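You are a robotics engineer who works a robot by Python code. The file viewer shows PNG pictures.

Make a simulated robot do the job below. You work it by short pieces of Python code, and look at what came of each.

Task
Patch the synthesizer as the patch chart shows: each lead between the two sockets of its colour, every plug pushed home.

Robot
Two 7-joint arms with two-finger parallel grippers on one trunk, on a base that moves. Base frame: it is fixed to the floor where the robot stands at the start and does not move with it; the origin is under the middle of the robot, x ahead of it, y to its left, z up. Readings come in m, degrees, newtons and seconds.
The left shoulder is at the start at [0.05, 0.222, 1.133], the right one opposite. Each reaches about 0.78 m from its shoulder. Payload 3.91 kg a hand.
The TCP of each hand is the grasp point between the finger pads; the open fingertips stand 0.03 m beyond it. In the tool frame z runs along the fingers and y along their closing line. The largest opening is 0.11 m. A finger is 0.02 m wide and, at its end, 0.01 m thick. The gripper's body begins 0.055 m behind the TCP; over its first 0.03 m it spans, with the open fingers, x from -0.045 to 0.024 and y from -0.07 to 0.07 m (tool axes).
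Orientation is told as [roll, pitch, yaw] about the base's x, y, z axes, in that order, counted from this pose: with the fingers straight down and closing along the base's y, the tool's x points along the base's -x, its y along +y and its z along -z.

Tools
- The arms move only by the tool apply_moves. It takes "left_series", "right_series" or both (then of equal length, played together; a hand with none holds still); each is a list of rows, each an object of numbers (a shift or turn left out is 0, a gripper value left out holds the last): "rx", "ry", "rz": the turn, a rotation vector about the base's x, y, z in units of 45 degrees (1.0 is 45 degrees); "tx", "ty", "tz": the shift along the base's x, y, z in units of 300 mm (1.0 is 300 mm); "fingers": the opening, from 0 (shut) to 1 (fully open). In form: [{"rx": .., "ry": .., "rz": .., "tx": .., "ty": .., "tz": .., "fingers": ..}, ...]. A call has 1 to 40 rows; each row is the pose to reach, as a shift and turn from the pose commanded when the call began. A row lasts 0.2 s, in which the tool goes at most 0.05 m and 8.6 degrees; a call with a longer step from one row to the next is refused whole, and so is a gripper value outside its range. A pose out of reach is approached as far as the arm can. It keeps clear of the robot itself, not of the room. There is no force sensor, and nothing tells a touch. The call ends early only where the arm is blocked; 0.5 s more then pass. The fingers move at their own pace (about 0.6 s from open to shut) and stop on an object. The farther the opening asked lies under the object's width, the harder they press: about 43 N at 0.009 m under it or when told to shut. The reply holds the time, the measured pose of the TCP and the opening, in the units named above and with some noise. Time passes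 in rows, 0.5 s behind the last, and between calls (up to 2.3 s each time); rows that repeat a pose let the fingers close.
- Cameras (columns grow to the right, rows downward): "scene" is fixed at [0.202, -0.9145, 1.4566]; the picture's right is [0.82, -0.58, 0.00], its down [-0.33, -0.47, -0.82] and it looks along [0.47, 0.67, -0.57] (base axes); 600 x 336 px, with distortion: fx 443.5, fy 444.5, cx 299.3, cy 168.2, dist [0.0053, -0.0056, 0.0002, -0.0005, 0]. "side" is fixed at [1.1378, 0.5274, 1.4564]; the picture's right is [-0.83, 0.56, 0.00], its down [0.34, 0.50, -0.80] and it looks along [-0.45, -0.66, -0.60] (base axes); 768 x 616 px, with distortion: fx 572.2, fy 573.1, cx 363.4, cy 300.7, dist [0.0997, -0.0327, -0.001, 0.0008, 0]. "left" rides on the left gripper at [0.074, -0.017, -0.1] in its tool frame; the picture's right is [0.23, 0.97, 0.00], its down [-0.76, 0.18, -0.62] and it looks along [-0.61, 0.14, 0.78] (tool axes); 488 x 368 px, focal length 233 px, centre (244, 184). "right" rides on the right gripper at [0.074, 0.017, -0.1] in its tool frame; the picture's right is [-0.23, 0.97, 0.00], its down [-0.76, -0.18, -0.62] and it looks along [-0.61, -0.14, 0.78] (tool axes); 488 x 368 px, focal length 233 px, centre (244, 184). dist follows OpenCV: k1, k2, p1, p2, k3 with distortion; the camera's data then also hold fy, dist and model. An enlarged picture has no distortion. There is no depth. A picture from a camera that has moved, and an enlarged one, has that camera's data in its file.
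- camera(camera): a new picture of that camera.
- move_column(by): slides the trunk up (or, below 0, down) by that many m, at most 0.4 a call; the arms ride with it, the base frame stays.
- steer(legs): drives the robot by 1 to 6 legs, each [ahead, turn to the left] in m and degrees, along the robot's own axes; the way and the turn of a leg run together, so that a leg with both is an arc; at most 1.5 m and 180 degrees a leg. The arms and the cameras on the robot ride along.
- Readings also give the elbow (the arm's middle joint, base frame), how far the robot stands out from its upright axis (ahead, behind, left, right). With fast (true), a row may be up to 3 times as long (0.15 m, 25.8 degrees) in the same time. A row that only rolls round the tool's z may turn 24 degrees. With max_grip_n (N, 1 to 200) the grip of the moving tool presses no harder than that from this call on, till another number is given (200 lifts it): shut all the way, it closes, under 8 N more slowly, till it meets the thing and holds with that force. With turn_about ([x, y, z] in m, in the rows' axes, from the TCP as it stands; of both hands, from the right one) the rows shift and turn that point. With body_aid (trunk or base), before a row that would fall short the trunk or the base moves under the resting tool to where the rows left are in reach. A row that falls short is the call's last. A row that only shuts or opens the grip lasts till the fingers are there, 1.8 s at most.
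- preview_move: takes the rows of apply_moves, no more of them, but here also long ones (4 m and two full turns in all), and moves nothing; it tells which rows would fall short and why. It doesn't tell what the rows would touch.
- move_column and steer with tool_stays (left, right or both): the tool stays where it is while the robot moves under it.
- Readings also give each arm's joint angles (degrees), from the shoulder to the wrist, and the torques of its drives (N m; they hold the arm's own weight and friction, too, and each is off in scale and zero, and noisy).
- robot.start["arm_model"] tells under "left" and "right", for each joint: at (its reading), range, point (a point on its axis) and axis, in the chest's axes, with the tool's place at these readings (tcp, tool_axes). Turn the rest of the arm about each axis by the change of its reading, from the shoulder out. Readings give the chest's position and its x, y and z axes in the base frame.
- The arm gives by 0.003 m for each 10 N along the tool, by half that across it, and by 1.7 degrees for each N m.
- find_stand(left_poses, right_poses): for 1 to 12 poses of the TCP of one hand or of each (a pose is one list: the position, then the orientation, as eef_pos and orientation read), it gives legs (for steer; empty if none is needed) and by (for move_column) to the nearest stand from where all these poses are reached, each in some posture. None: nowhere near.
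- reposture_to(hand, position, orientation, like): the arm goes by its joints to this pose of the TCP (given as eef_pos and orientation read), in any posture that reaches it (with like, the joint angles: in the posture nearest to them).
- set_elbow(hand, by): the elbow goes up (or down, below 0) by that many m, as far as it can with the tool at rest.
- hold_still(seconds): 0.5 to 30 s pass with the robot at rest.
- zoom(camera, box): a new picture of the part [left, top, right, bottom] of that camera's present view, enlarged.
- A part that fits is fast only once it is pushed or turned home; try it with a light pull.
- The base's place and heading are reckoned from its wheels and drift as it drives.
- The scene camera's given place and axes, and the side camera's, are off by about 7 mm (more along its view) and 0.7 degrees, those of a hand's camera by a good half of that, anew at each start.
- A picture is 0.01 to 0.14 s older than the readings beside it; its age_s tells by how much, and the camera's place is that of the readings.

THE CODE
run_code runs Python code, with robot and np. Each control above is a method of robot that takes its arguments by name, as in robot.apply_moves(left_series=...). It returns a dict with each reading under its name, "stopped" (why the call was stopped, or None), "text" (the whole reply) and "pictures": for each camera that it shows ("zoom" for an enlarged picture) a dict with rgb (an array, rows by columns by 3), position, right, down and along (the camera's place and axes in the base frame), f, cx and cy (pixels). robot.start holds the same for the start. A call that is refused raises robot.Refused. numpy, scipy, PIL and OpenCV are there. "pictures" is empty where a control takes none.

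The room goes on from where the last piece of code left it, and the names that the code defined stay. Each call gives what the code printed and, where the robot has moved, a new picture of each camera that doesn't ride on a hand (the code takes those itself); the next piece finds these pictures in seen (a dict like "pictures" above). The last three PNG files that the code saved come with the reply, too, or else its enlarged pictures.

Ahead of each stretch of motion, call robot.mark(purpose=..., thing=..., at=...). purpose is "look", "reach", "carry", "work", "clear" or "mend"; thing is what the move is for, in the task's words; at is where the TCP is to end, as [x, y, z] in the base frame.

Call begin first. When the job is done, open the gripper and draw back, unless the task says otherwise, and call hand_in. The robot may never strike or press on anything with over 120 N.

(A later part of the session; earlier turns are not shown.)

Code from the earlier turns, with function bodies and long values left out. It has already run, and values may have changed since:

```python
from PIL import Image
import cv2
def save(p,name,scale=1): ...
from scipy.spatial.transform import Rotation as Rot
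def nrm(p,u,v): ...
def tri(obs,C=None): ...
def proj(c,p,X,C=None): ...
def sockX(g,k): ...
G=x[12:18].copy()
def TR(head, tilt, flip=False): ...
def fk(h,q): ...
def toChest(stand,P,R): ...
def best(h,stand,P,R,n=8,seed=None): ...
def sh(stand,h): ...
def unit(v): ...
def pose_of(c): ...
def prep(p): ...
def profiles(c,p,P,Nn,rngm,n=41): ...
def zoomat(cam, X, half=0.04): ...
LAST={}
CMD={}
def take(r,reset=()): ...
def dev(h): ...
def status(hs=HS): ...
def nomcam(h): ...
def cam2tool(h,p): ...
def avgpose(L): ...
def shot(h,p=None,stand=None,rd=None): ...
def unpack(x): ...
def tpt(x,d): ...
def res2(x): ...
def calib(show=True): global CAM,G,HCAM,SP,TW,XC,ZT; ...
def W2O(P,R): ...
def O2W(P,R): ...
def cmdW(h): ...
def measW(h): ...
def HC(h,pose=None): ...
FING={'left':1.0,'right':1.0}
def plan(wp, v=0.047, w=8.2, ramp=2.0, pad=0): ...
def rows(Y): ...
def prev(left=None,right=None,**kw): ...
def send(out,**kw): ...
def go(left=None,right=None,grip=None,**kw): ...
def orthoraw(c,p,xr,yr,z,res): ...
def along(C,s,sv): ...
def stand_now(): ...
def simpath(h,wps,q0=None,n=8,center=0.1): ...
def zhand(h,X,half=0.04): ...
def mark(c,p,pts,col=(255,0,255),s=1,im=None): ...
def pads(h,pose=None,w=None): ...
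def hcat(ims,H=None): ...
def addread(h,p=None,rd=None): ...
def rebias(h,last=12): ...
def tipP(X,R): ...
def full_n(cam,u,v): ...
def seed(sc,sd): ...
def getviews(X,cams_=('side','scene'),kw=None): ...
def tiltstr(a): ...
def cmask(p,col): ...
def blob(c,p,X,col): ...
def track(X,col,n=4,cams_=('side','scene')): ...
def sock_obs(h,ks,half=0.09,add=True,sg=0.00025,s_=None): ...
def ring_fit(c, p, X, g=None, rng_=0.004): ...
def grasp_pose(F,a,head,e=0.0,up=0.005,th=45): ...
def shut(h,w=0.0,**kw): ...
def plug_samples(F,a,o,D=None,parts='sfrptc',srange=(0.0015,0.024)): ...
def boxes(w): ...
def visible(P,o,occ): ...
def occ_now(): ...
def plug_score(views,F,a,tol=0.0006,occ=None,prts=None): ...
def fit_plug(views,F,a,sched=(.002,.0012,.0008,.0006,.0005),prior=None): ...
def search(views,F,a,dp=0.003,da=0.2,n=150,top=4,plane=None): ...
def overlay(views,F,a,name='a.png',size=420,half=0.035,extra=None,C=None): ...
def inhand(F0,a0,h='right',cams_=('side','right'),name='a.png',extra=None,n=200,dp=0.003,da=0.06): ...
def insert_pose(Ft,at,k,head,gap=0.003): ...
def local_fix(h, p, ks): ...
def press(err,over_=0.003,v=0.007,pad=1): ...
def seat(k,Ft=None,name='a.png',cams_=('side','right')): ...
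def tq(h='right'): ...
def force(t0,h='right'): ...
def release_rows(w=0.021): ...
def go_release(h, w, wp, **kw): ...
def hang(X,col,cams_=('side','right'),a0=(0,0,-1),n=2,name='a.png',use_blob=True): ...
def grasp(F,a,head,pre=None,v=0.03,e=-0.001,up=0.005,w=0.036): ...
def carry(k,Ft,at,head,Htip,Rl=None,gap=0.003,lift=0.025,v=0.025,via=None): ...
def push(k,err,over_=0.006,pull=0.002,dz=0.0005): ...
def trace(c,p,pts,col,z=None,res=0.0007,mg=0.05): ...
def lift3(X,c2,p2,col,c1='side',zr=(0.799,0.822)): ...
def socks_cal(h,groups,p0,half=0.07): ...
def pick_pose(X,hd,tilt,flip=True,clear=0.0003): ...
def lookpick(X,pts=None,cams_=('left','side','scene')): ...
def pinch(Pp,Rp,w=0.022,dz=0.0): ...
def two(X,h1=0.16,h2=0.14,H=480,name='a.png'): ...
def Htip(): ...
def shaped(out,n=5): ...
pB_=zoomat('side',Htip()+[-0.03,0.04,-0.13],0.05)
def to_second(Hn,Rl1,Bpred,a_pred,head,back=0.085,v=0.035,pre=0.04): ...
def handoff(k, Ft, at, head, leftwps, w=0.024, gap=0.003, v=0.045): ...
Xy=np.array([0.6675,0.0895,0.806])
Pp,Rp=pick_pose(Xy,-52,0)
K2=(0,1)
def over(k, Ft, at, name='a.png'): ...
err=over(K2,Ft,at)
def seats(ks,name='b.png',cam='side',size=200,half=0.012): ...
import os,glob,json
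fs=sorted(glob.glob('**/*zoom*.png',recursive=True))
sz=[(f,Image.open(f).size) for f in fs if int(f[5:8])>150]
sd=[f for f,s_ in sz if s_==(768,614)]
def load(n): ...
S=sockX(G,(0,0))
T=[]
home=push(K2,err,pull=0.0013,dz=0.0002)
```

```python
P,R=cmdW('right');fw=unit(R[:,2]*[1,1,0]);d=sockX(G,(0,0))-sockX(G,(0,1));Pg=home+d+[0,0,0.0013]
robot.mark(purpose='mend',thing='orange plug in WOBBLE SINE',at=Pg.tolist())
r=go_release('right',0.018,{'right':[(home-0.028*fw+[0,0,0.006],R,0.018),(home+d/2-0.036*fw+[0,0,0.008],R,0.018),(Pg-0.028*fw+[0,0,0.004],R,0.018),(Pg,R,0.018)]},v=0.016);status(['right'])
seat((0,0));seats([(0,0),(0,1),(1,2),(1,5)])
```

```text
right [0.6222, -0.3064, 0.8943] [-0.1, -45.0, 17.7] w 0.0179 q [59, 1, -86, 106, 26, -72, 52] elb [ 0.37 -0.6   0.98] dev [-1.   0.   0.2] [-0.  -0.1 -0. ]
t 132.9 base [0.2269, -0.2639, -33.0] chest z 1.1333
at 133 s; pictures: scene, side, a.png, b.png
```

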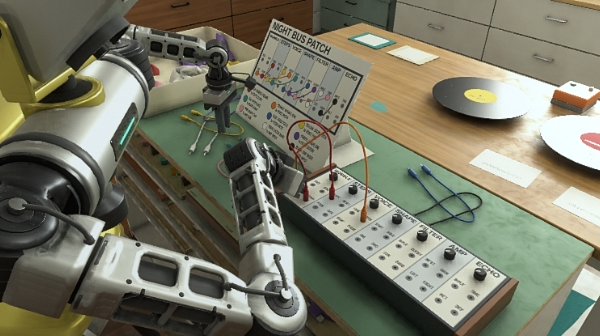

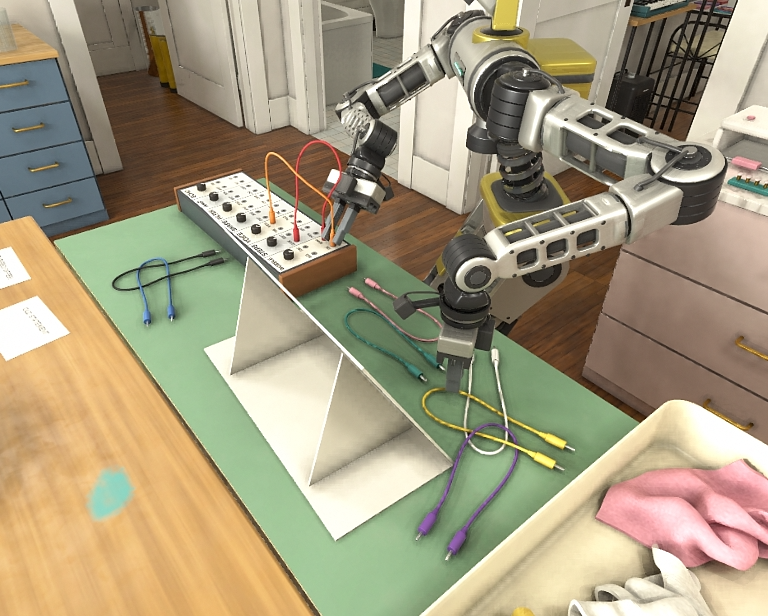

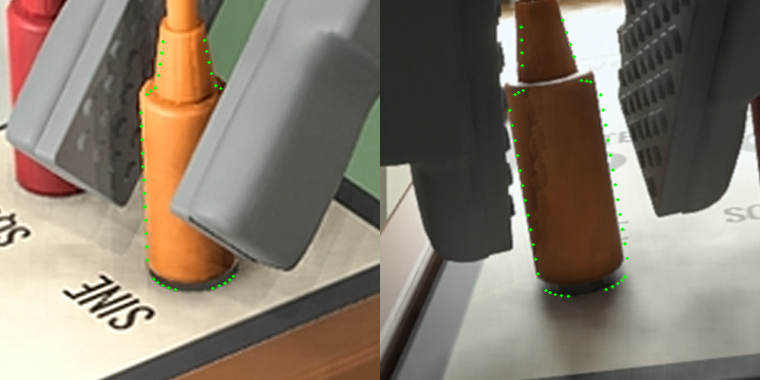

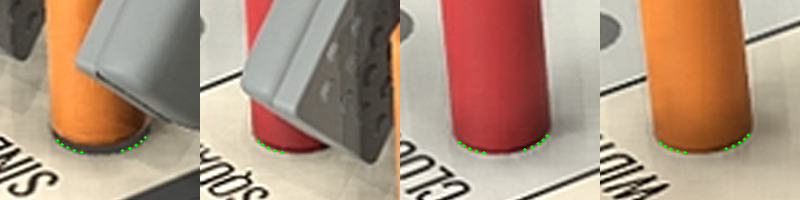

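```python
P,R=cmdW('right');fw=unit(R[:,2]*[1,1,0]);t0=tq();home=P-[0,0,0.0013];deep=home+[0,0,-0.0065]+0.001*fw
def seq(pts,f=0.0,h='right'):
    R=cmdW(h)[1];return np.array([np.r_[W2O(np.array(q),R)[0]-CMD[h][0],0,0,0,f] for q in pts])
send({'right':seq([P,home-[0,0,0.002],deep,deep,deep])});print('pressed',dev('right')[0],force(t0))
seats([(0,0)],'b.png');a=np.array(Image.open('b.png'))
send({'right':seq([home-[0,0,0.001],home+[0,0,0.0012]])});print('pulled',dev('right')[0],force(t0))
seats([(0,0)],'b.png');Image.fromarray(np.hstack([a,np.array(Image.open('b.png'))])).save('b.png')
lookpick(Xy)
```

```text
pressed [-1.2  0.9  6. ] [  2.1  -0.6 -11.5]
pulled [ 0.   1.2 -1.5] [-0.1 -3.4  1.5]
at 135 s; pictures: scene, side, b.png, a.png
```

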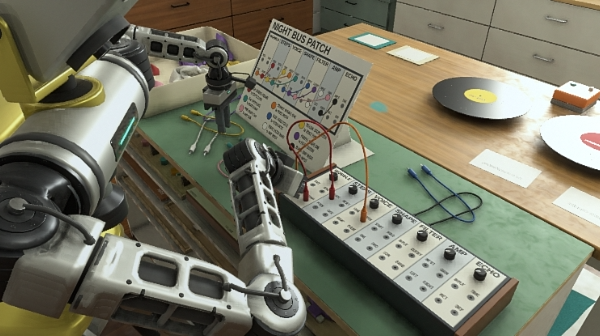

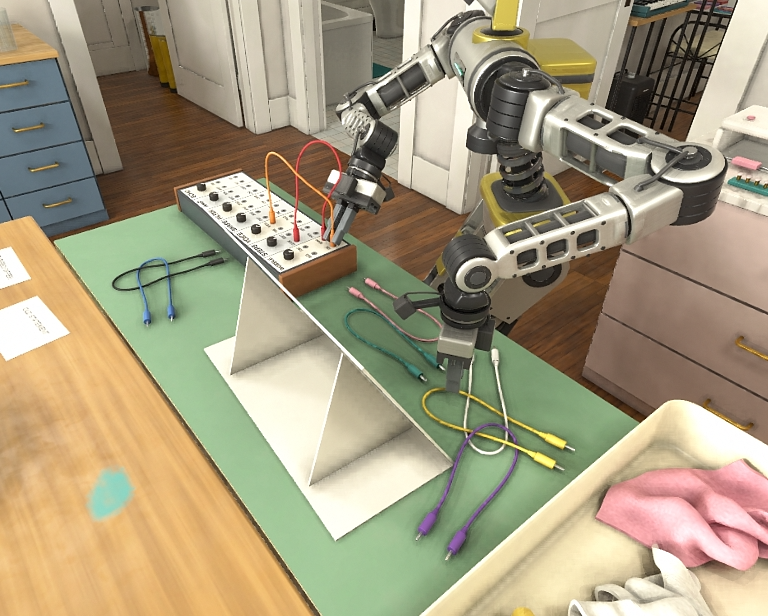

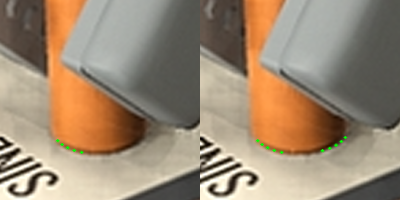

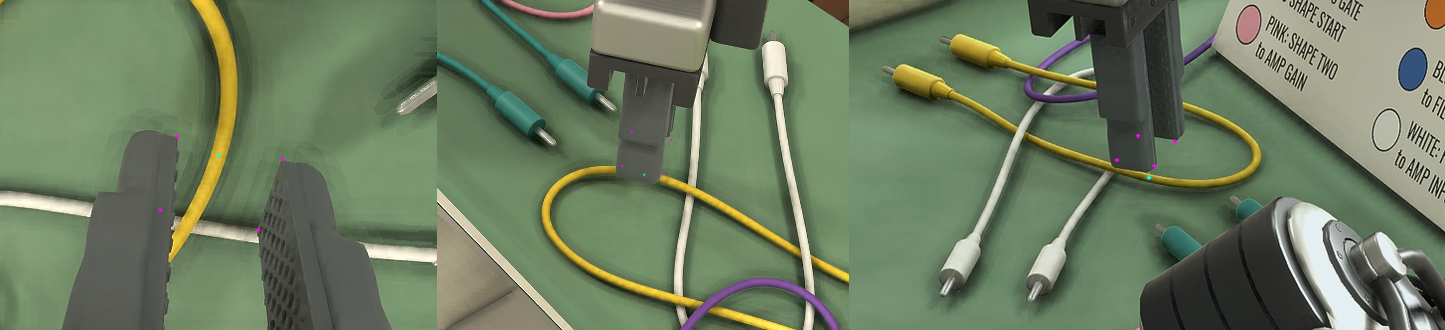

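```python
def merge(**Ys):
    n=max(len(Y) for Y in Ys.values());return {h:np.r_[Y,np.repeat(Y[-1:],n-len(Y),0)] for h,Y in Ys.items()}
def retreat(Pw,Rw,w=0.018,v=0.035):
    P,R=cmdW('right');fw=unit(R[:,2]*[1,1,0]);FING['right']=w/0.11
    Y=plan({'right':[(P-0.028*fw+[0,0,0.008],R,w),(P-0.06*fw+[0,0,0.035],R,0.026),(np.array(Pw),Rw,0.036)]},v=v)['right']
    y=np.zeros((1,7));y[0,6]=w/0.11;return np.r_[y,Y]
def pinch_rows(Pp,Rp,w=0.022,n=4):
    Y=plan({'left':[(Pp,Rp,w)]},v=0.02)['left'];y=Y[-1].copy();y[6]=0;return np.r_[Y,[y]*n]
robot.mark(purpose='reach',thing='yellow lead',at=Pp.tolist())
send(merge(right=retreat([0.56,-0.45,0.965],TR(12,45)),left=pinch_rows(Pp+[0,0,0.0007],Rp)));status()
seats([(0,0),(0,1),(1,2),(1,5)])
assert 0.0015<LAST['left_width']<0.005
Ra=TR(-55,5,1);Rb=TR(-60,15,1)
wp=[(tipP([0.675,0.06,0.86],Ra),Ra,0),(tipP([0.68,0.04,0.94],Ra),Ra,0),(tipP([0.68,0.06,1.10],Rb),Rb,0)]
robot.mark(purpose='carry',thing='yellow lead',at=wp[-1][0].tolist())
r=go(left=wp,v=0.024);status(['left'])
two([0.66,0.12,0.88],0.16,0.2,400)
```

```text
left [0.6659, 0.093, 0.8316] [0.0, -0.1, 127.7] w 0.002 q [93, 122, -114, 113, -100, 71, -27] elb [0.41 0.19 1.12] dev [ 0.2 -0.1 -0.1] [0.1 0.1 0. ]
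right [0.5537, -0.4466, 0.9664] [0.2, -45.1, 11.4] w 0.0356 q [62, 28, -72, 132, 39, -80, 50] elb [ 0.29 -0.71  1.01] dev [-1.3 -0.8  1.4] [ 0.2 -0.1 -0.1]
t 137.4 base [0.2269, -0.2639, -33.0] chest z 1.1346
left [0.6734, 0.0692, 1.1278] [0.0, 15.1, 119.7] w 0.002 q [76, 125, -49, 107, -63, 103, -36] elb [0.41 0.19 1.18] dev [-1.  -0.6  0.8] [-0.1 -0.   0. ]
t 140.9 base [0.2269, -0.2639, -33.0] chest z 1.1334
at 142 s; pictures: scene, side, b.png, a.png
```

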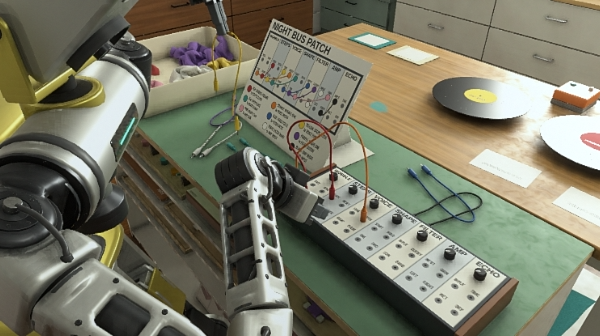

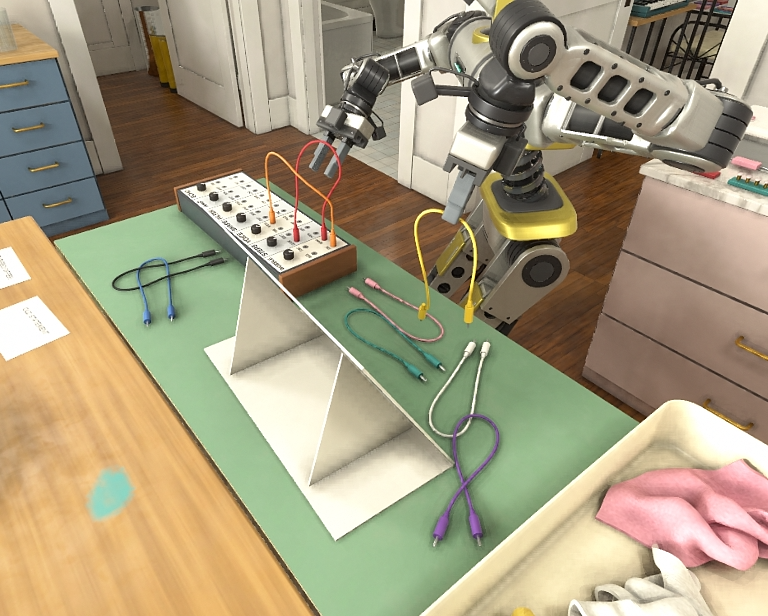

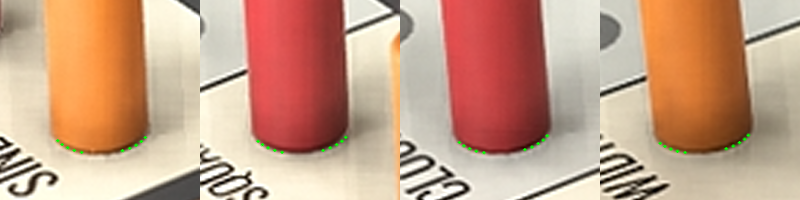

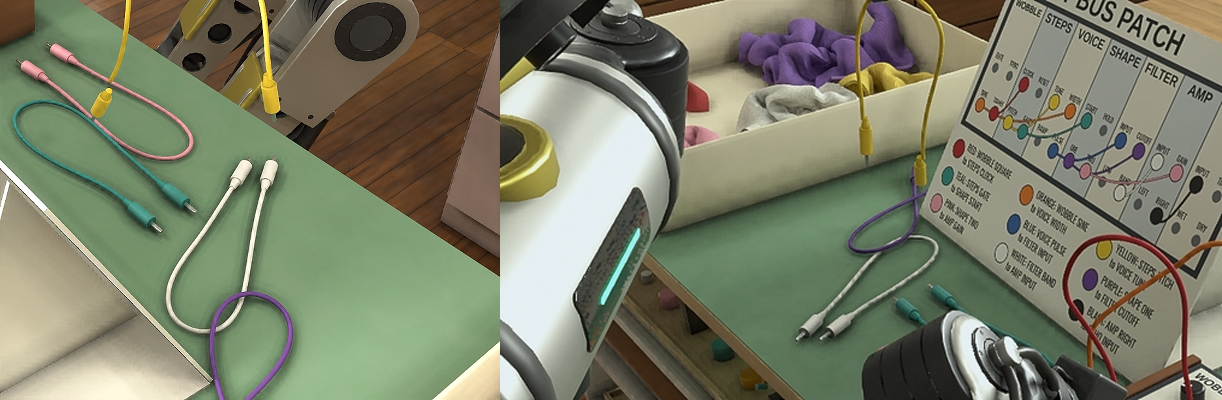

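```python
Ra=TR(-65,25,1);Rb=TR(-68,30,1);Rc_=TR(-68,28,1)
wpL=[(tipP([0.64,-0.08,1.16],Ra),Ra,0),(tipP([0.595,-0.24,1.185],Rb),Rb,0),(tipP([0.595,-0.35,1.19],Rb),Rb,0),(tipP([0.625,-0.41,1.175],Rc_),Rc_,0)]
simpath('left',[(a_,b_) for a_,b_,c_ in wpL])
prev(left=wpL,v=0.035,ramp=3)
XA,_=track(Htip()+[0.02,-0.03,-0.23],'yellow',4);XB_,_=track(Htip()+[-0.02,0.04,-0.15],'yellow',1)
print('A',(XA-Htip()).round(3),'B',(XB_-Htip()).round(3))
Image.fromarray(np.zeros((8,8,3),np.uint8)).save('a.png')
```

```text
[ 0.635 -0.069  1.185] [62, 126, -26, 120, -44, 91, -19] margin 15 err 0.0 elbow [0.41 0.18 1.23]
   [ 0.59  -0.227  1.209] [27, 125, 19, 128, -37, 72, 7] margin 16 err 0.0 elbow [0.47 0.13 1.3 ]
   [ 0.59  -0.337  1.214] [-6, 136, 48, 121, -43, 63, 22] margin 11 err 0.0 elbow [0.53 0.04 1.35]
   [ 0.62  -0.398  1.2  ] [-26, 141, 61, 111, -53, 66, 27] margin 6 err 0.0 elbow [ 0.58 -0.02  1.35]
18 rows: every row is in reach
track [0.6955 0.0303 0.8884] miss 1.3 sd mm [[28.0, 9.9], [25.2, 7.9]] [4, 4]
track [0.7075 0.0985 0.9348] miss 49.5 sd mm [[0.0, 0.0], [0.0, 0.0]] [1, 1]
A [ 0.015 -0.03  -0.212] B [ 0.027  0.038 -0.165]
at 151 s; pictures: scene, side, a.png
```

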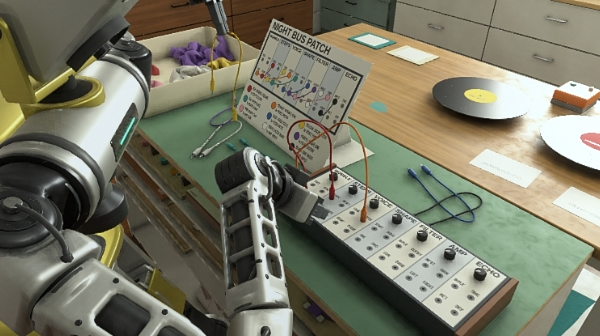

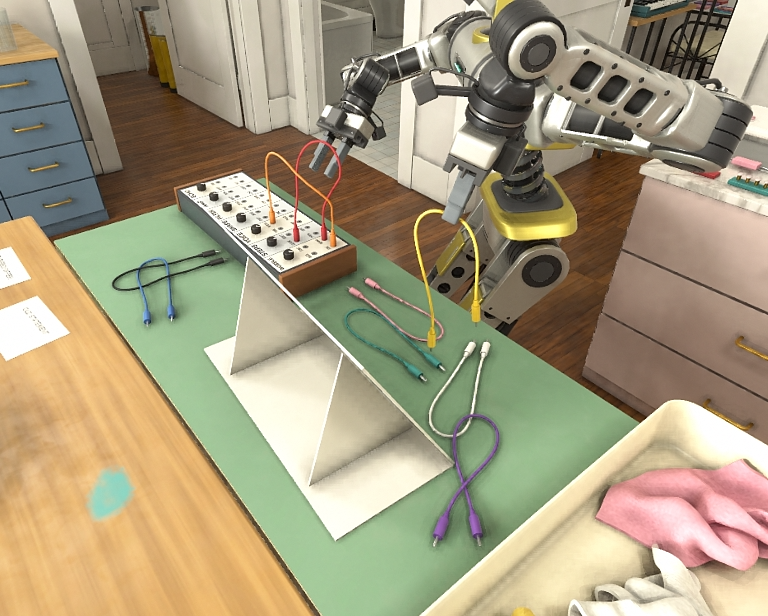

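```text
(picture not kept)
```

```python
Rt=TR(-60,32,1)
for nm,L in(('A',wpL),):
    prev(left=L+[(tipP([0.66,-0.6,1.15],Rc_),Rc_,0),(tipP([0.9,-0.48,0.85],Rt),Rt,0)])
for i in range(2): XA,_=track(Htip()+[0.02,-0.03,-0.23],'yellow',3)
print('A',(XA-Htip()).round(3))
Image.fromarray(np.zeros((8,8,3),np.uint8)).save('a.png')
```

```text
26 rows: every row is in reach
track [0.6982 0.0352 0.881 ] miss 0.8 sd mm [[3.0, 8.5], [0.7, 5.5]] [3, 3]
track [0.6967 0.0346 0.8809] miss 0.2 sd mm [[2.1, 6.6], [3.9, 4.1]] [3, 3]
A [ 0.017 -0.025 -0.219]
at 162 s; pictures: scene, side, a.png
```

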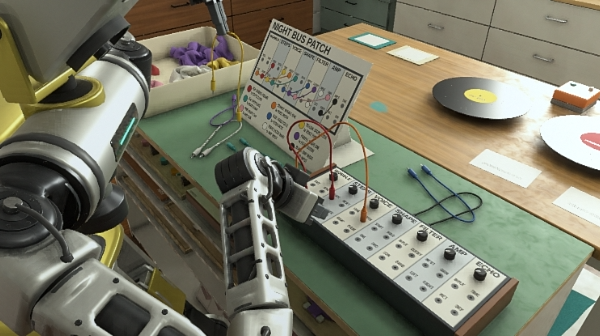

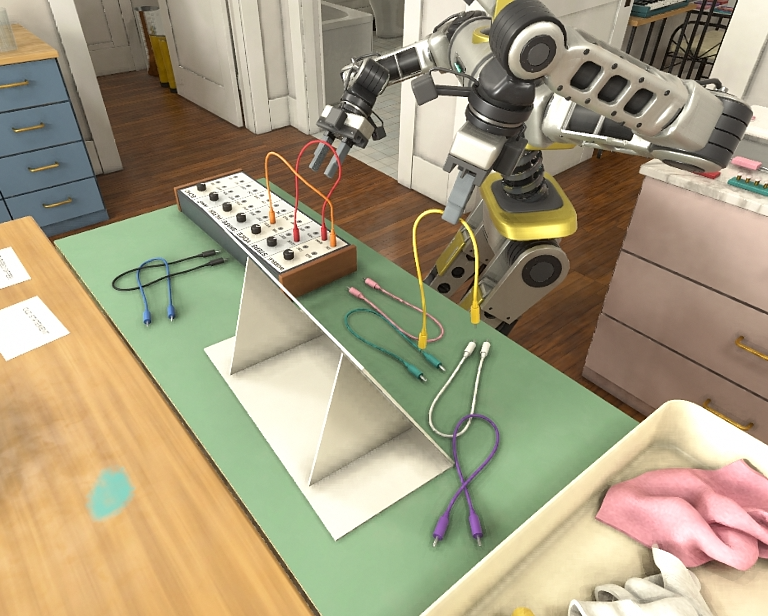

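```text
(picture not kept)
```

```python
wpL=[(tipP([0.64,-0.08,1.14],Ra),Ra,0),(tipP([0.59,-0.24,1.16],Rb),Rb,0),(tipP([0.592,-0.35,1.165],Rb),Rb,0),(tipP([0.622,-0.415,1.16],Rc_),Rc_,0)]
robot.mark(purpose='carry',thing='yellow lead',at=wpL[-1][0].tolist())
r=send(shaped(plan({'left':wpL},v=0.035,ramp=3)));status()
def settle(X,col,cams_=('side','right'),maxit=5,tol=1.5):
    Xs=[]
    for i in range(maxit):
        L={c:[] for c in cams_}
        for j in range(3):
            V=getviews(X,cams_)
            for c,v in zip(cams_,V):
                b=blob(v[0],v[1],X,col)
                if b is not None:L[c].append(b)
        obs=[(v[0],np.mean(L[c],0)) for c,v in zip(cams_,V) if L[c]]
        if len(obs)<2: print('lost',[len(L[c]) for c in cams_]);break
        X,e=tri(obs);sd=max(np.std(L[c],0).max()*np.linalg.norm(X-pose_of(v[0])[0])*1000 for c,v in zip(cams_,V) if L[c]);Xs.append(X)
        print('track',X.round(4),'miss %.1f sd %.1f'%(e*1000,sd))
        if sd<tol and e<0.002:break
    return X,Xs
XA,Xs=settle(Htip()+[0.013,-0.028,-0.215],'yellow')
FA,aA=hang(XA,'yellow',use_blob=False)
```

```text
left [0.6118, -0.3989, 1.1848] [0.0, 28.3, 111.8] w 0.002 q [-24, 144, 56, 113, -52, 60, 26] elb [ 0.57 -0.03  1.36] dev [-0.6  0.   0.1] [-0.3 -0.1  0.1]
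right [0.5542, -0.4466, 0.9661] [0.2, -45.1, 11.4] w 0.0356 q [63, 28, -73, 131, 39, -79, 51] elb [ 0.29 -0.71  1.02] dev [-0.8 -0.8  1.1] [ 0.2 -0.1 -0.1]
t 167.4 base [0.2269, -0.2639, -33.0] chest z 1.1353
track [ 0.5595 -0.4525  0.9687] miss 5.6 sd 0.7
lost [3, 0]
plug [ 0.5633 -0.4526  0.9608] tilt x -4.9 y 0.5 score 17.6
at 176 s; pictures: scene, side, a.png
```

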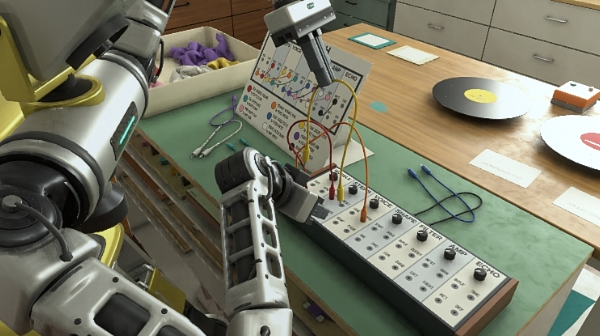

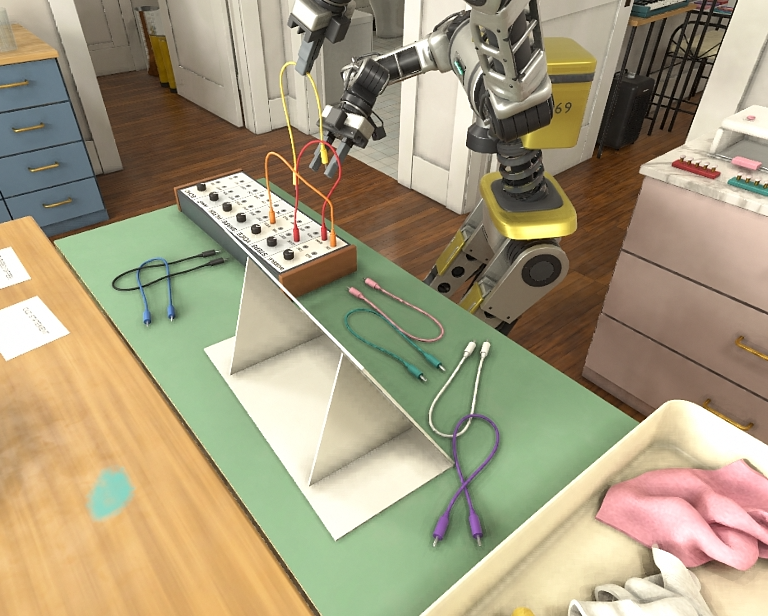

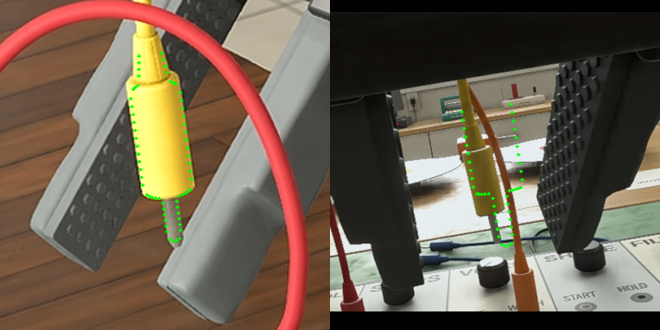

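```python
def blob(c,p,X,col,maxd=0.03):
    o,R=pose_of(c);sc=p['f']/((X-o)@R[:,2]);k=int(0.008*sc)|1
    m=cv2.morphologyEx(cmask(p,col).astype(np.uint8),cv2.MORPH_CLOSE,np.ones((3,3)));m=cv2.morphologyEx(m,cv2.MORPH_OPEN,cv2.getStructuringElement(cv2.MORPH_ELLIPSE,(k,k)))
    n,lab,stt,cen=cv2.connectedComponentsWithStats(m);u=proj(c,p,X);cand=[(np.linalg.norm(cen[i]-u),i) for i in range(1,n) if 120e-6<stt[i,4]/sc**2<520e-6]
    if not cand or min(cand)[0]/sc>maxd: return None
    i=min(cand)[1];return nrm(p,*(cen[i]+.5))
XA,Xs=settle(Htip()+[0.013,-0.028,-0.215],'yellow',('scene','right'))
FA,aA=hang(XA,'yellow',('side','scene','right'),use_blob=False)
```

```text
track [ 0.6395 -0.4436  0.9479] miss 0.9 sd 0.0
plug [ 0.639  -0.4449  0.9361] tilt x 1.5 y -3.2 score 22.6
at 176 s; pictures: a.png
```

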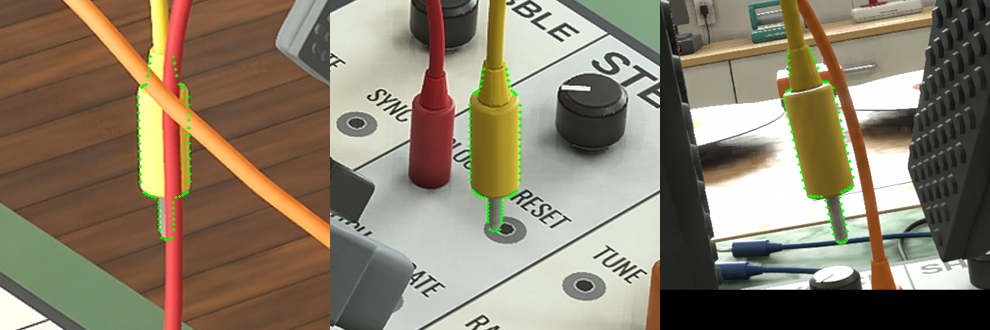

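```python
Fm=np.array([0.6375,-0.4435,0.936]);am=unit([0.01,-0.03,-1])
robot.mark(purpose='reach',thing='first plug of the yellow lead',at=grasp_pose(Fm,am,15)[0].tolist())
grasp(Fm,am,15,pre=0.03,v=0.03)
F,a,Ft,at,V=inhand(Fm,am)
```

```text
right [0.6179, -0.4411, 0.9689] [-2.4, -45.0, 16.4] w 0.0104 q [66, 21, -73, 117, 42, -74, 42] elb [ 0.32 -0.69  1.03] dev [-1.4  1.  -0.1] [0.1 0.1 0. ]
t 177.3 base [0.2269, -0.2639, -33.0] chest z 1.1353
plug [ 0.6343 -0.4441  0.9368] tilt x -0.2 y -1.9 score 20.8 in tool [15.6  0.3 30. ] ay 0.001 pitch 45.7
at 177 s; pictures: scene, side, a.png
```

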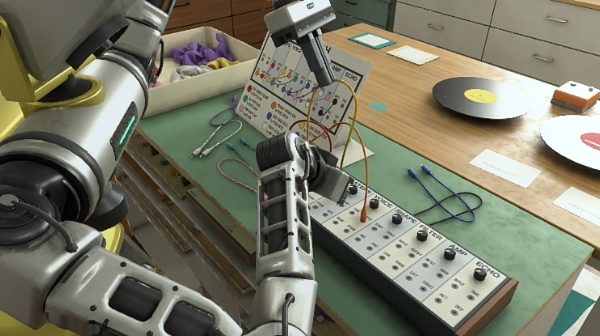

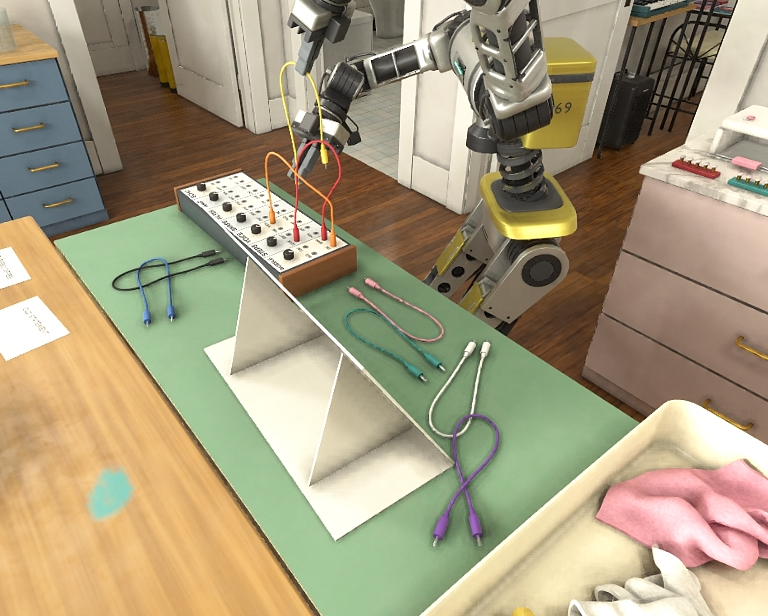

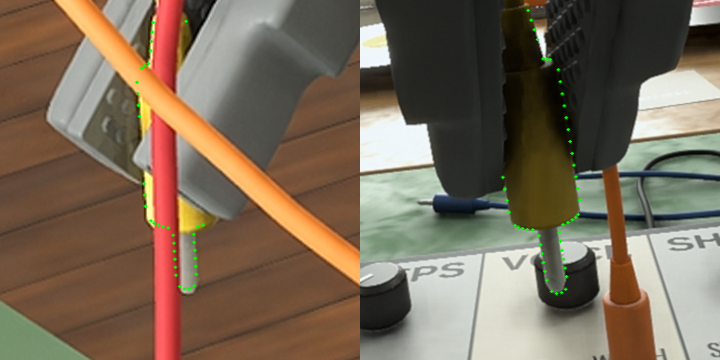

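```python
K1=(1,4);Pi,Ri=insert_pose(Ft,at,K1,15);Pl,Rl=cmdW('left')
robot.mark(purpose='carry',thing='yellow plug to VOICE TUNE',at=Pi.tolist())
carry(K1,Ft,at,15,[0.626,-0.397,1.075],lift=0.012,v=0.02,via=(Pi+[-0.03,-0.006,0.03],tipP([0.624,-0.403,1.115],Rl)))
err=over(K1,Ft,at)
```

```text
left [0.6161, -0.3801, 1.1011] [0.3, 28.0, 111.7] w 0.002 q [-29, 138, 51, 125, -66, 50, 35] elb [ 0.6  -0.01  1.33] dev [-0.4  0.9  1.4] [-0.1  0.2 -0.1]
right [0.6789, -0.4217, 0.9094] [0.2, -45.6, 14.5] w 0.0104 q [62, 12, -76, 99, 37, -62, 38] elb [ 0.34 -0.65  1.  ] dev [-0.3  0.7 -0.1] [ 0.1  0.2 -0. ]
t 179.4 base [0.2269, -0.2639, -33.0] chest z 1.135
hand shift [ 0.79  1.22 -0.74] tip - socket mm [0.79 1.22 2.26] sockets [(1, 3)] score 20.7 res 0.8
at 180 s; pictures: scene, side, a.png
```

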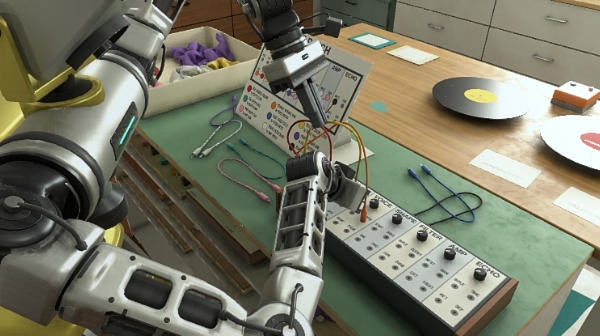

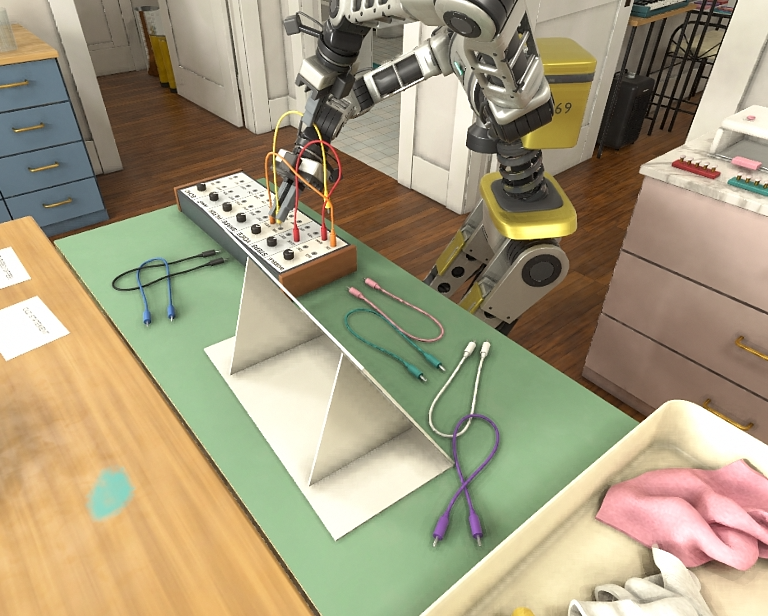

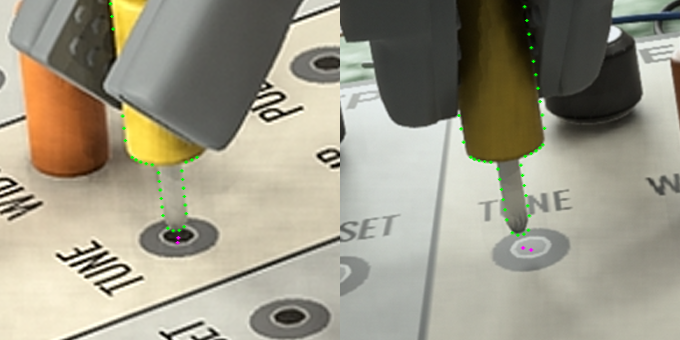

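```python
def push(k,err,over_=0.0062,pull=0.0013,dz=0.0002):
    t0=tq();P,R=cmdW('right');fw=unit(R[:,2]*[1,1,0]);c=np.array([-err[0],-err[1],0]);gap=err[2]+dz;home=P+c+[0,0,-(gap+0.014)]
    deep=home+[0,0,-over_]+0.001*fw
    pts=([P+c] if np.linalg.norm(c)>0.0007 else [])+[P+c+[0,0,-0.3*gap],P+c+[0,0,-gap-0.001],home+[0,0,0.007],home+[0,0,0.001],(home+deep)/2,deep,deep,deep]
    send({'right':seq(pts)});d=dev('right')[0];print('pressed dev',d,'force',force(t0))
    S=sockX(G,k);a=overlay([('side',zoomat('side',S+[0,0,0.008]),dict(parts='f'))],S,np.array([0,0,-1.]),None,size=260,half=0.02,C=S+[0,0,0.009])
    if d[2]>10: Image.fromarray(a).save('a.png');print('NOT IN');return home
    send({'right':seq([home-[0,0,0.001],home+[0,0,pull]])});print('pulled dev',dev('right')[0],'force',force(t0),'w',LAST['right_width'])
    V=getviews(S+[0,0,0.008],('side','right'));V=[(c_,p,dict(parts='f')) for c_,p,_ in V]
    b=overlay(V,S,np.array([0,0,-1.]),None,size=260,half=0.02,C=S+[0,0,0.009]);Image.fromarray(np.hstack([a,b])).save('a.png');return home
robot.mark(purpose='work',thing='yellow plug in VOICE TUNE',at=(cmdW('right')[0]-[0,0,0.017]).tolist())
home=push(K1,err)
Bp=Htip()+[-0.022,0.04,-0.155];pB_=zoomat('side',Bp,0.05);save(pB_,'b.png',0.6)
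```

```text
pressed dev [-1.9  1.4  5.4] force [ 1.4  0.6 -8.2]
pulled dev [-0.6  1.6 -2. ] force [-1.7 -1.1  4.9] w 0.0104
at 183 s; pictures: scene, side, a.png, b.png
```

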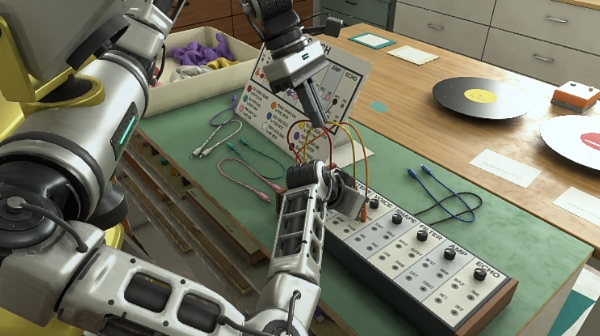

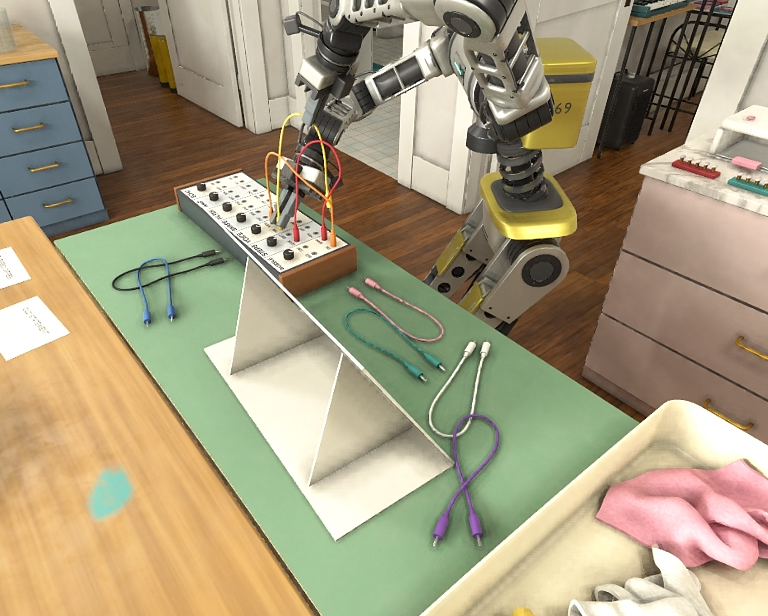

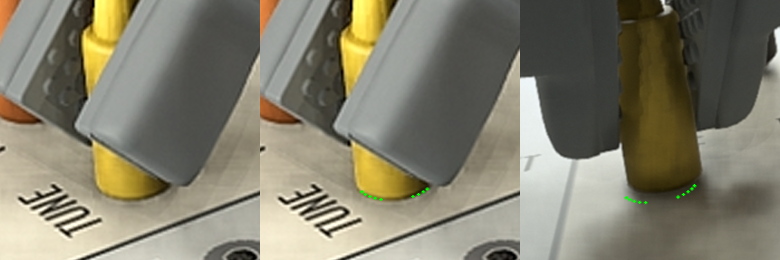

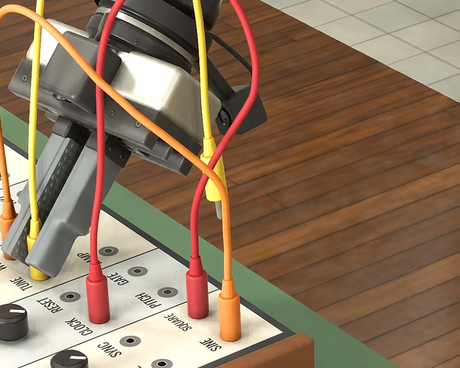

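```python
def to_second(Hn,Rl1,Bpred,a_pred,head,back=0.085,v=0.035,pre=0.04,w=0.018,rise=0.04):
    P,R=cmdW('right');fw=unit(R[:,2]*[1,1,0]);Pl,Rl=cmdW('left');a_pred=unit(a_pred);Rl1=Rl if Rl1 is None else Rl1
    Pg,Rg,fwd=grasp_pose(np.array(Bpred)+0.0125*a_pred,a_pred,head);Pl1=tipP(Hn,Rl1)
    robot.mark(purpose='reach',thing='second plug of the lead',at=Pg.tolist())
    Pe=Pg-pre*fwd;P2_=P-back*fw+[0,0,rise]
    mid=Rot.from_matrix([Rl,Rl1]).mean([.6,.4]).as_matrix()
    go_release('right',w,{'right':[(P-0.028*fw+[0,0,0.008],R,w),(P2_,R,0.028),(Pe,Rg,0.036)],'left':[(Pl,Rl,0),(Pl+0.4*(Pl1-Pl),mid,0),(Pl1,Rl1,0)]},v=v,ramp=2.5);status()
Hn=np.array([0.63,-0.425,1.082]);Bp=Hn+[-0.022,0.04,-0.155]
to_second(Hn,None,Bp,[-0.04,0.08,-1],15,back=0.105,rise=0.035)
XB_,Xs=settle(Bp,'yellow')
Fb,ab=hang(XB_,'yellow',a0=[-0.04,0.08,-1],use_blob=False)
```

```text
left [0.6205, -0.4092, 1.1069] [0.3, 28.0, 111.7] w 0.002 q [-37, 141, 59, 120, -69, 55, 37] elb [ 0.61 -0.04  1.32] dev [ 0.2 -0.2  0.2] [-0.1  0.2 -0.1]
right [0.5508, -0.3969, 0.9477] [6.8, -44.1, 9.5] w 0.0356 q [59, 21, -75, 130, 36, -79, 52] elb [ 0.31 -0.69  0.99] dev [-0.8 -0.4 -0.8] [-0.  -0.4 -0.4]
t 185.9 base [0.2269, -0.2639, -33.0] chest z 1.1351
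lost [0, 3]
plug [ 0.6118 -0.3872  0.9184] tilt x 4.3 y 4.7 score 15.5
at 186 s; pictures: scene, side, a.png
```

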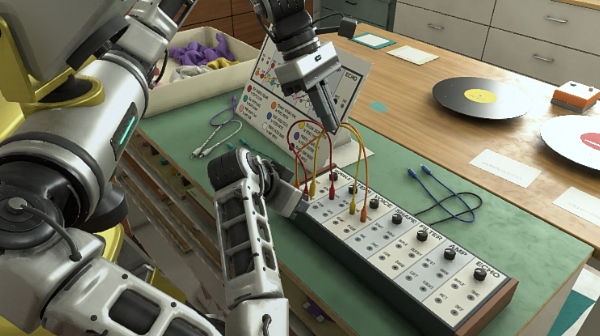

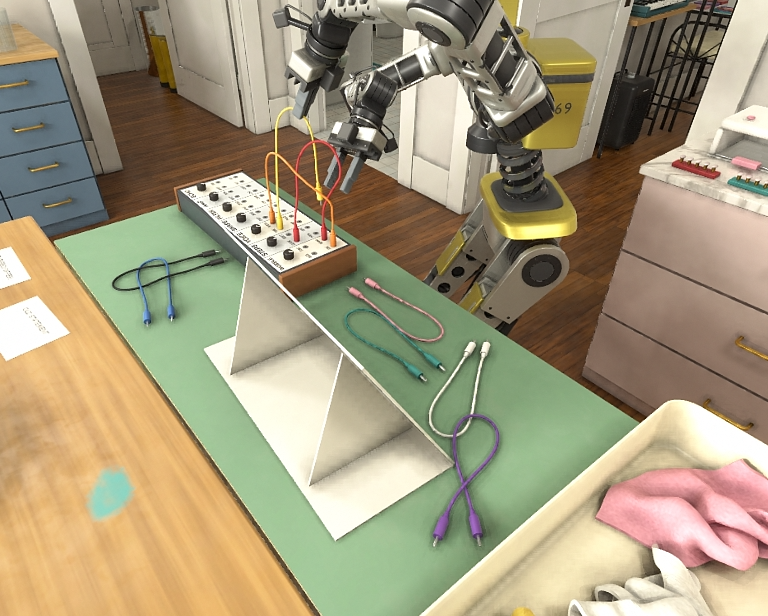

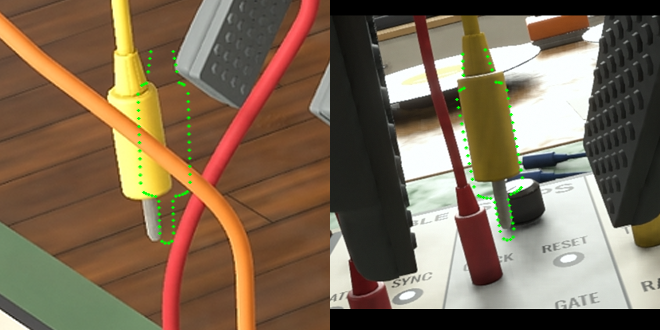

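```python
ALL3=('side','scene','right')
XB_,Xs=settle(Bp,'yellow',ALL3)
Fb,ab=hang(XB_,'yellow',ALL3,a0=[-0.04,0.08,-1],use_blob=False)
```

```text
track [ 0.6182 -0.3873  0.9323] miss 0.2 sd 0.0
plug [ 0.617  -0.3867  0.9201] tilt x -3.8 y 4.1 score 23.2
at 186 s; pictures: a.png
```

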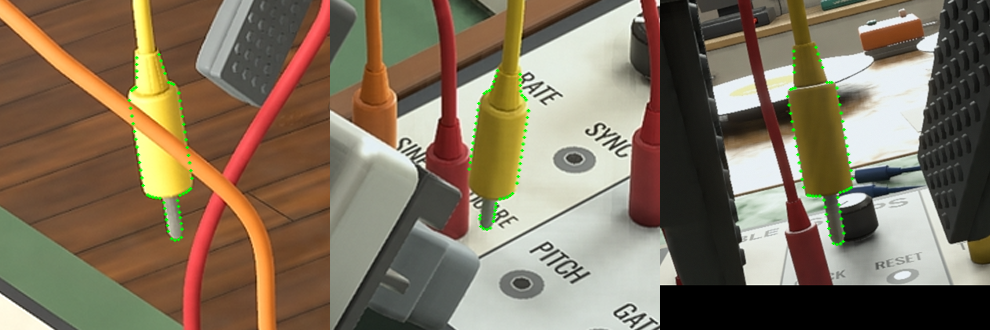

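```python
grasp(Fb,ab,15,v=0.025)
F,a,Ft,at,V=inhand(Fb,ab)
pB=zoomat('side',[0.67,-0.09,0.80],0.10);psB=zoomat('scene',[0.70,-0.11,0.80],0.06)
C,s,im=trace('side',pB,[(0.69,-0.002),(0.716,-0.10),(0.685,-0.168),(0.652,-0.10),(0.649,-0.003)],'teal',mg=0.06);print(s[-1])
Image.fromarray(im).resize((int(im.shape[1]*1.5),int(im.shape[0]*1.5))).save('b.png')
for sv in(.11,.12,.13,.14):X,hd=along(C,s,sv);print(sv,X.round(4),round(hd))
```

```text
right [0.6016, -0.3887, 0.9543] [6.4, -42.0, 10.0] w 0.0104 q [63, 14, -74, 117, 42, -77, 49] elb [ 0.34 -0.67  1.01] dev [-0.  -0.1  0.7] [-0.2  0.1 -0.1]
t 187.9 base [0.2269, -0.2639, -33.0] chest z 1.135
plug [ 0.6168 -0.3867  0.9196] tilt x -3.9 y 4.1 score 21.7 in tool [14.4  0.  33. ] ay 0.001 pitch 45.0
0.36977369967935203
0.11 [ 0.7176 -0.1096  0.8027] -85
0.12 [ 0.7179 -0.1196  0.8027] -90
0.13 [ 0.7175 -0.1296  0.8027] -96
0.14 [ 0.7157 -0.1394  0.8027] -104
at 188 s; pictures: scene, side, a.png, b.png
```

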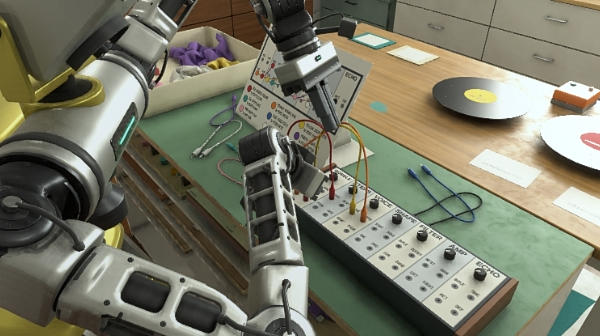

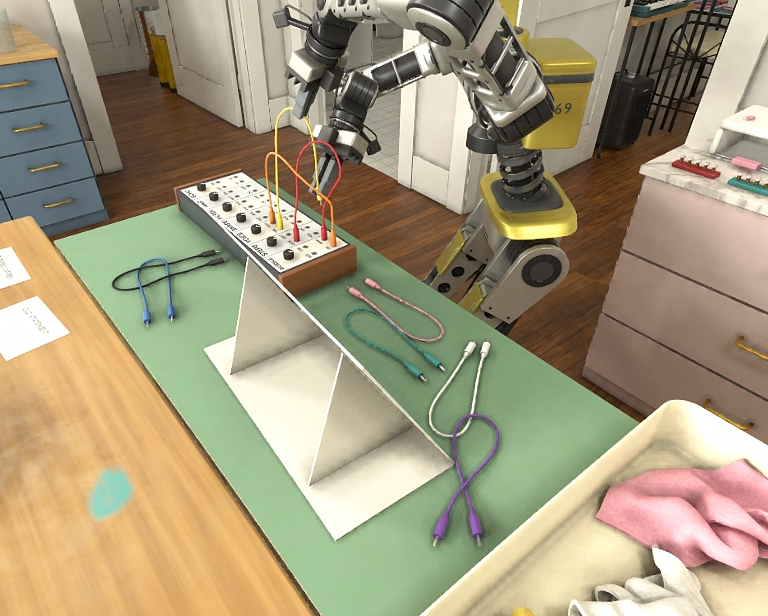

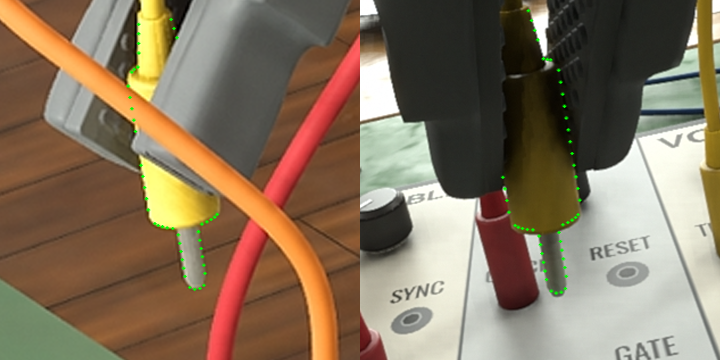

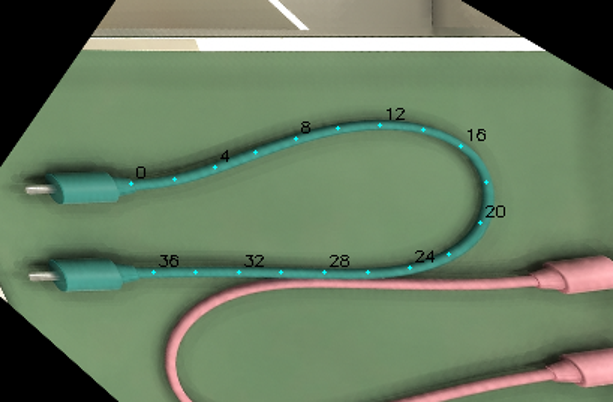

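```python
Xt,hdt=along(C,s,0.125);Pp,Rp=pick_pose(Xt,hdt,0);Pl,Rl=cmdW('left')
wl=[(Pl+[0.0,0.025,0.05],Rl,0.024),([0.66,-0.22,1.15],TR(-80,20,1),0.024)]
simpath('left',[(a_,b_) for a_,b_,c_ in wl]+[([0.705,-0.135,1.0],TR(-90,3,1)),(Pp,Rp)])
K2=(0,2)
robot.mark(purpose='carry',thing='yellow plug to STEPS PITCH',at=insert_pose(Ft,at,K2,15)[0].tolist())
handoff(K2,Ft,at,15,wl)
err=over(K2,Ft,at)
```

```text
[ 0.625 -0.388  1.157] [-31, 137, 62, 118, -61, 62, 31] margin 7 err 0.0 elbow [ 0.6  -0.01  1.33]
   [ 0.66 -0.22  1.15] [-12, 108, 45, 121, -56, 87, -2] margin 14 err 0.0 elbow [0.57 0.11 1.23]
   [ 0.705 -0.135  1.   ] [-5, 93, 14, 123, -81, 93, -24] margin 20 err 0.0 elbow [0.57 0.13 1.16]
   [ 0.718 -0.125  0.831] [-42, 111, 8, 116, -91, 51, -24] margin 21 err 0.0 elbow [0.61 0.08 1.2 ]
left [0.6563, -0.2162, 1.148] [0.3, 20.1, 99.8] w 0.0242 q [-22, 105, 57, 121, -58, 90, 0] elb [0.58 0.11 1.22] dev [-0.1  0.2 -2. ] [-0.1  0.3  0. ]
right [0.6276, -0.3652, 0.9102] [0.0, -45.2, 14.5] w 0.0104 q [60, 9, -81, 110, 29, -72, 49] elb [ 0.35 -0.64  0.99] dev [ 0.8 -0.1 -0.7] [ 0.  -0.2 -0.2]
t 190.4 base [0.2269, -0.2639, -33.0] chest z 1.1354
hand shift [ 0.47  0.3  -0.08] tip - socket mm [0.47 0.31 2.92] sockets [(0, 3), (1, 3)] score 21.0 res 0.5
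at 191 s; pictures: scene, side, a.png
```

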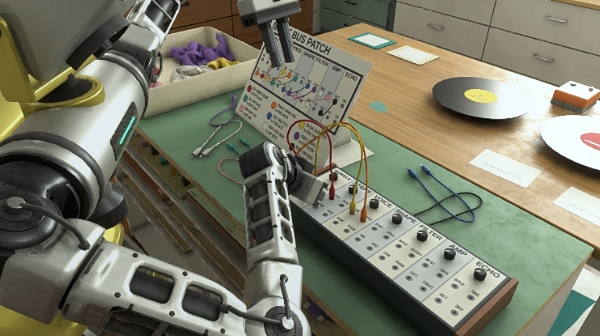

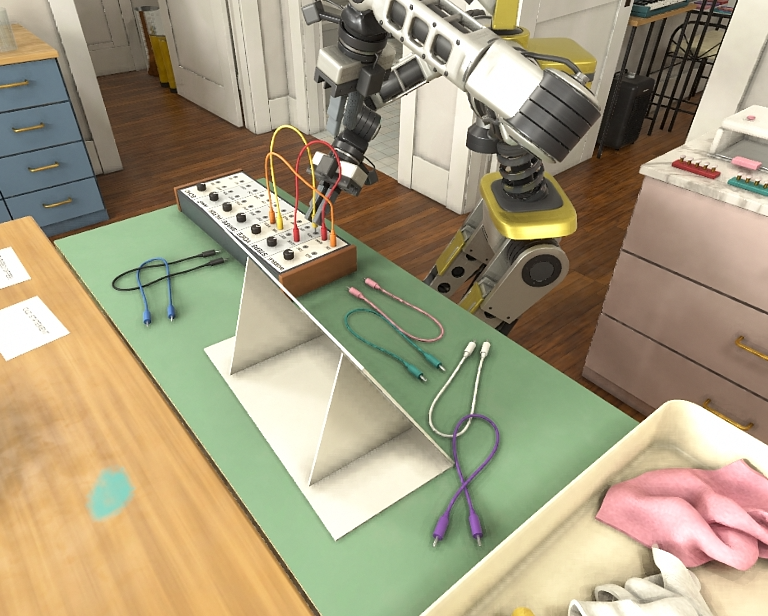

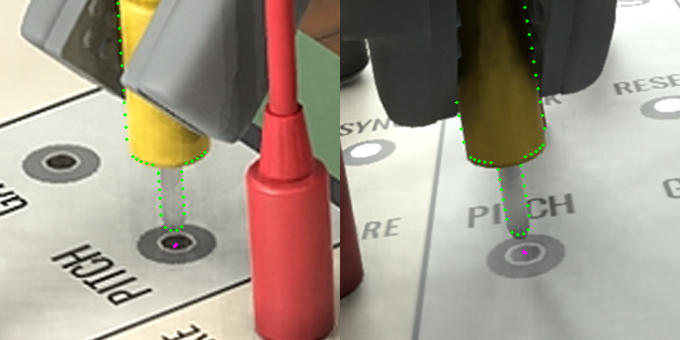

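```python
robot.mark(purpose='work',thing='yellow plug in STEPS PITCH',at=(cmdW('right')[0]-[0,0,0.017]).tolist())
home=push(K2,err,dz=0.0)
```

```text
pressed dev [-0.9  0.7  6.5] force [  0.1   2.  -10.6]
pulled dev [ 0.2  1.  -0.9] force [-2.2  0.8  1.4] w 0.0104
at 193 s; pictures: scene, side, a.png
```

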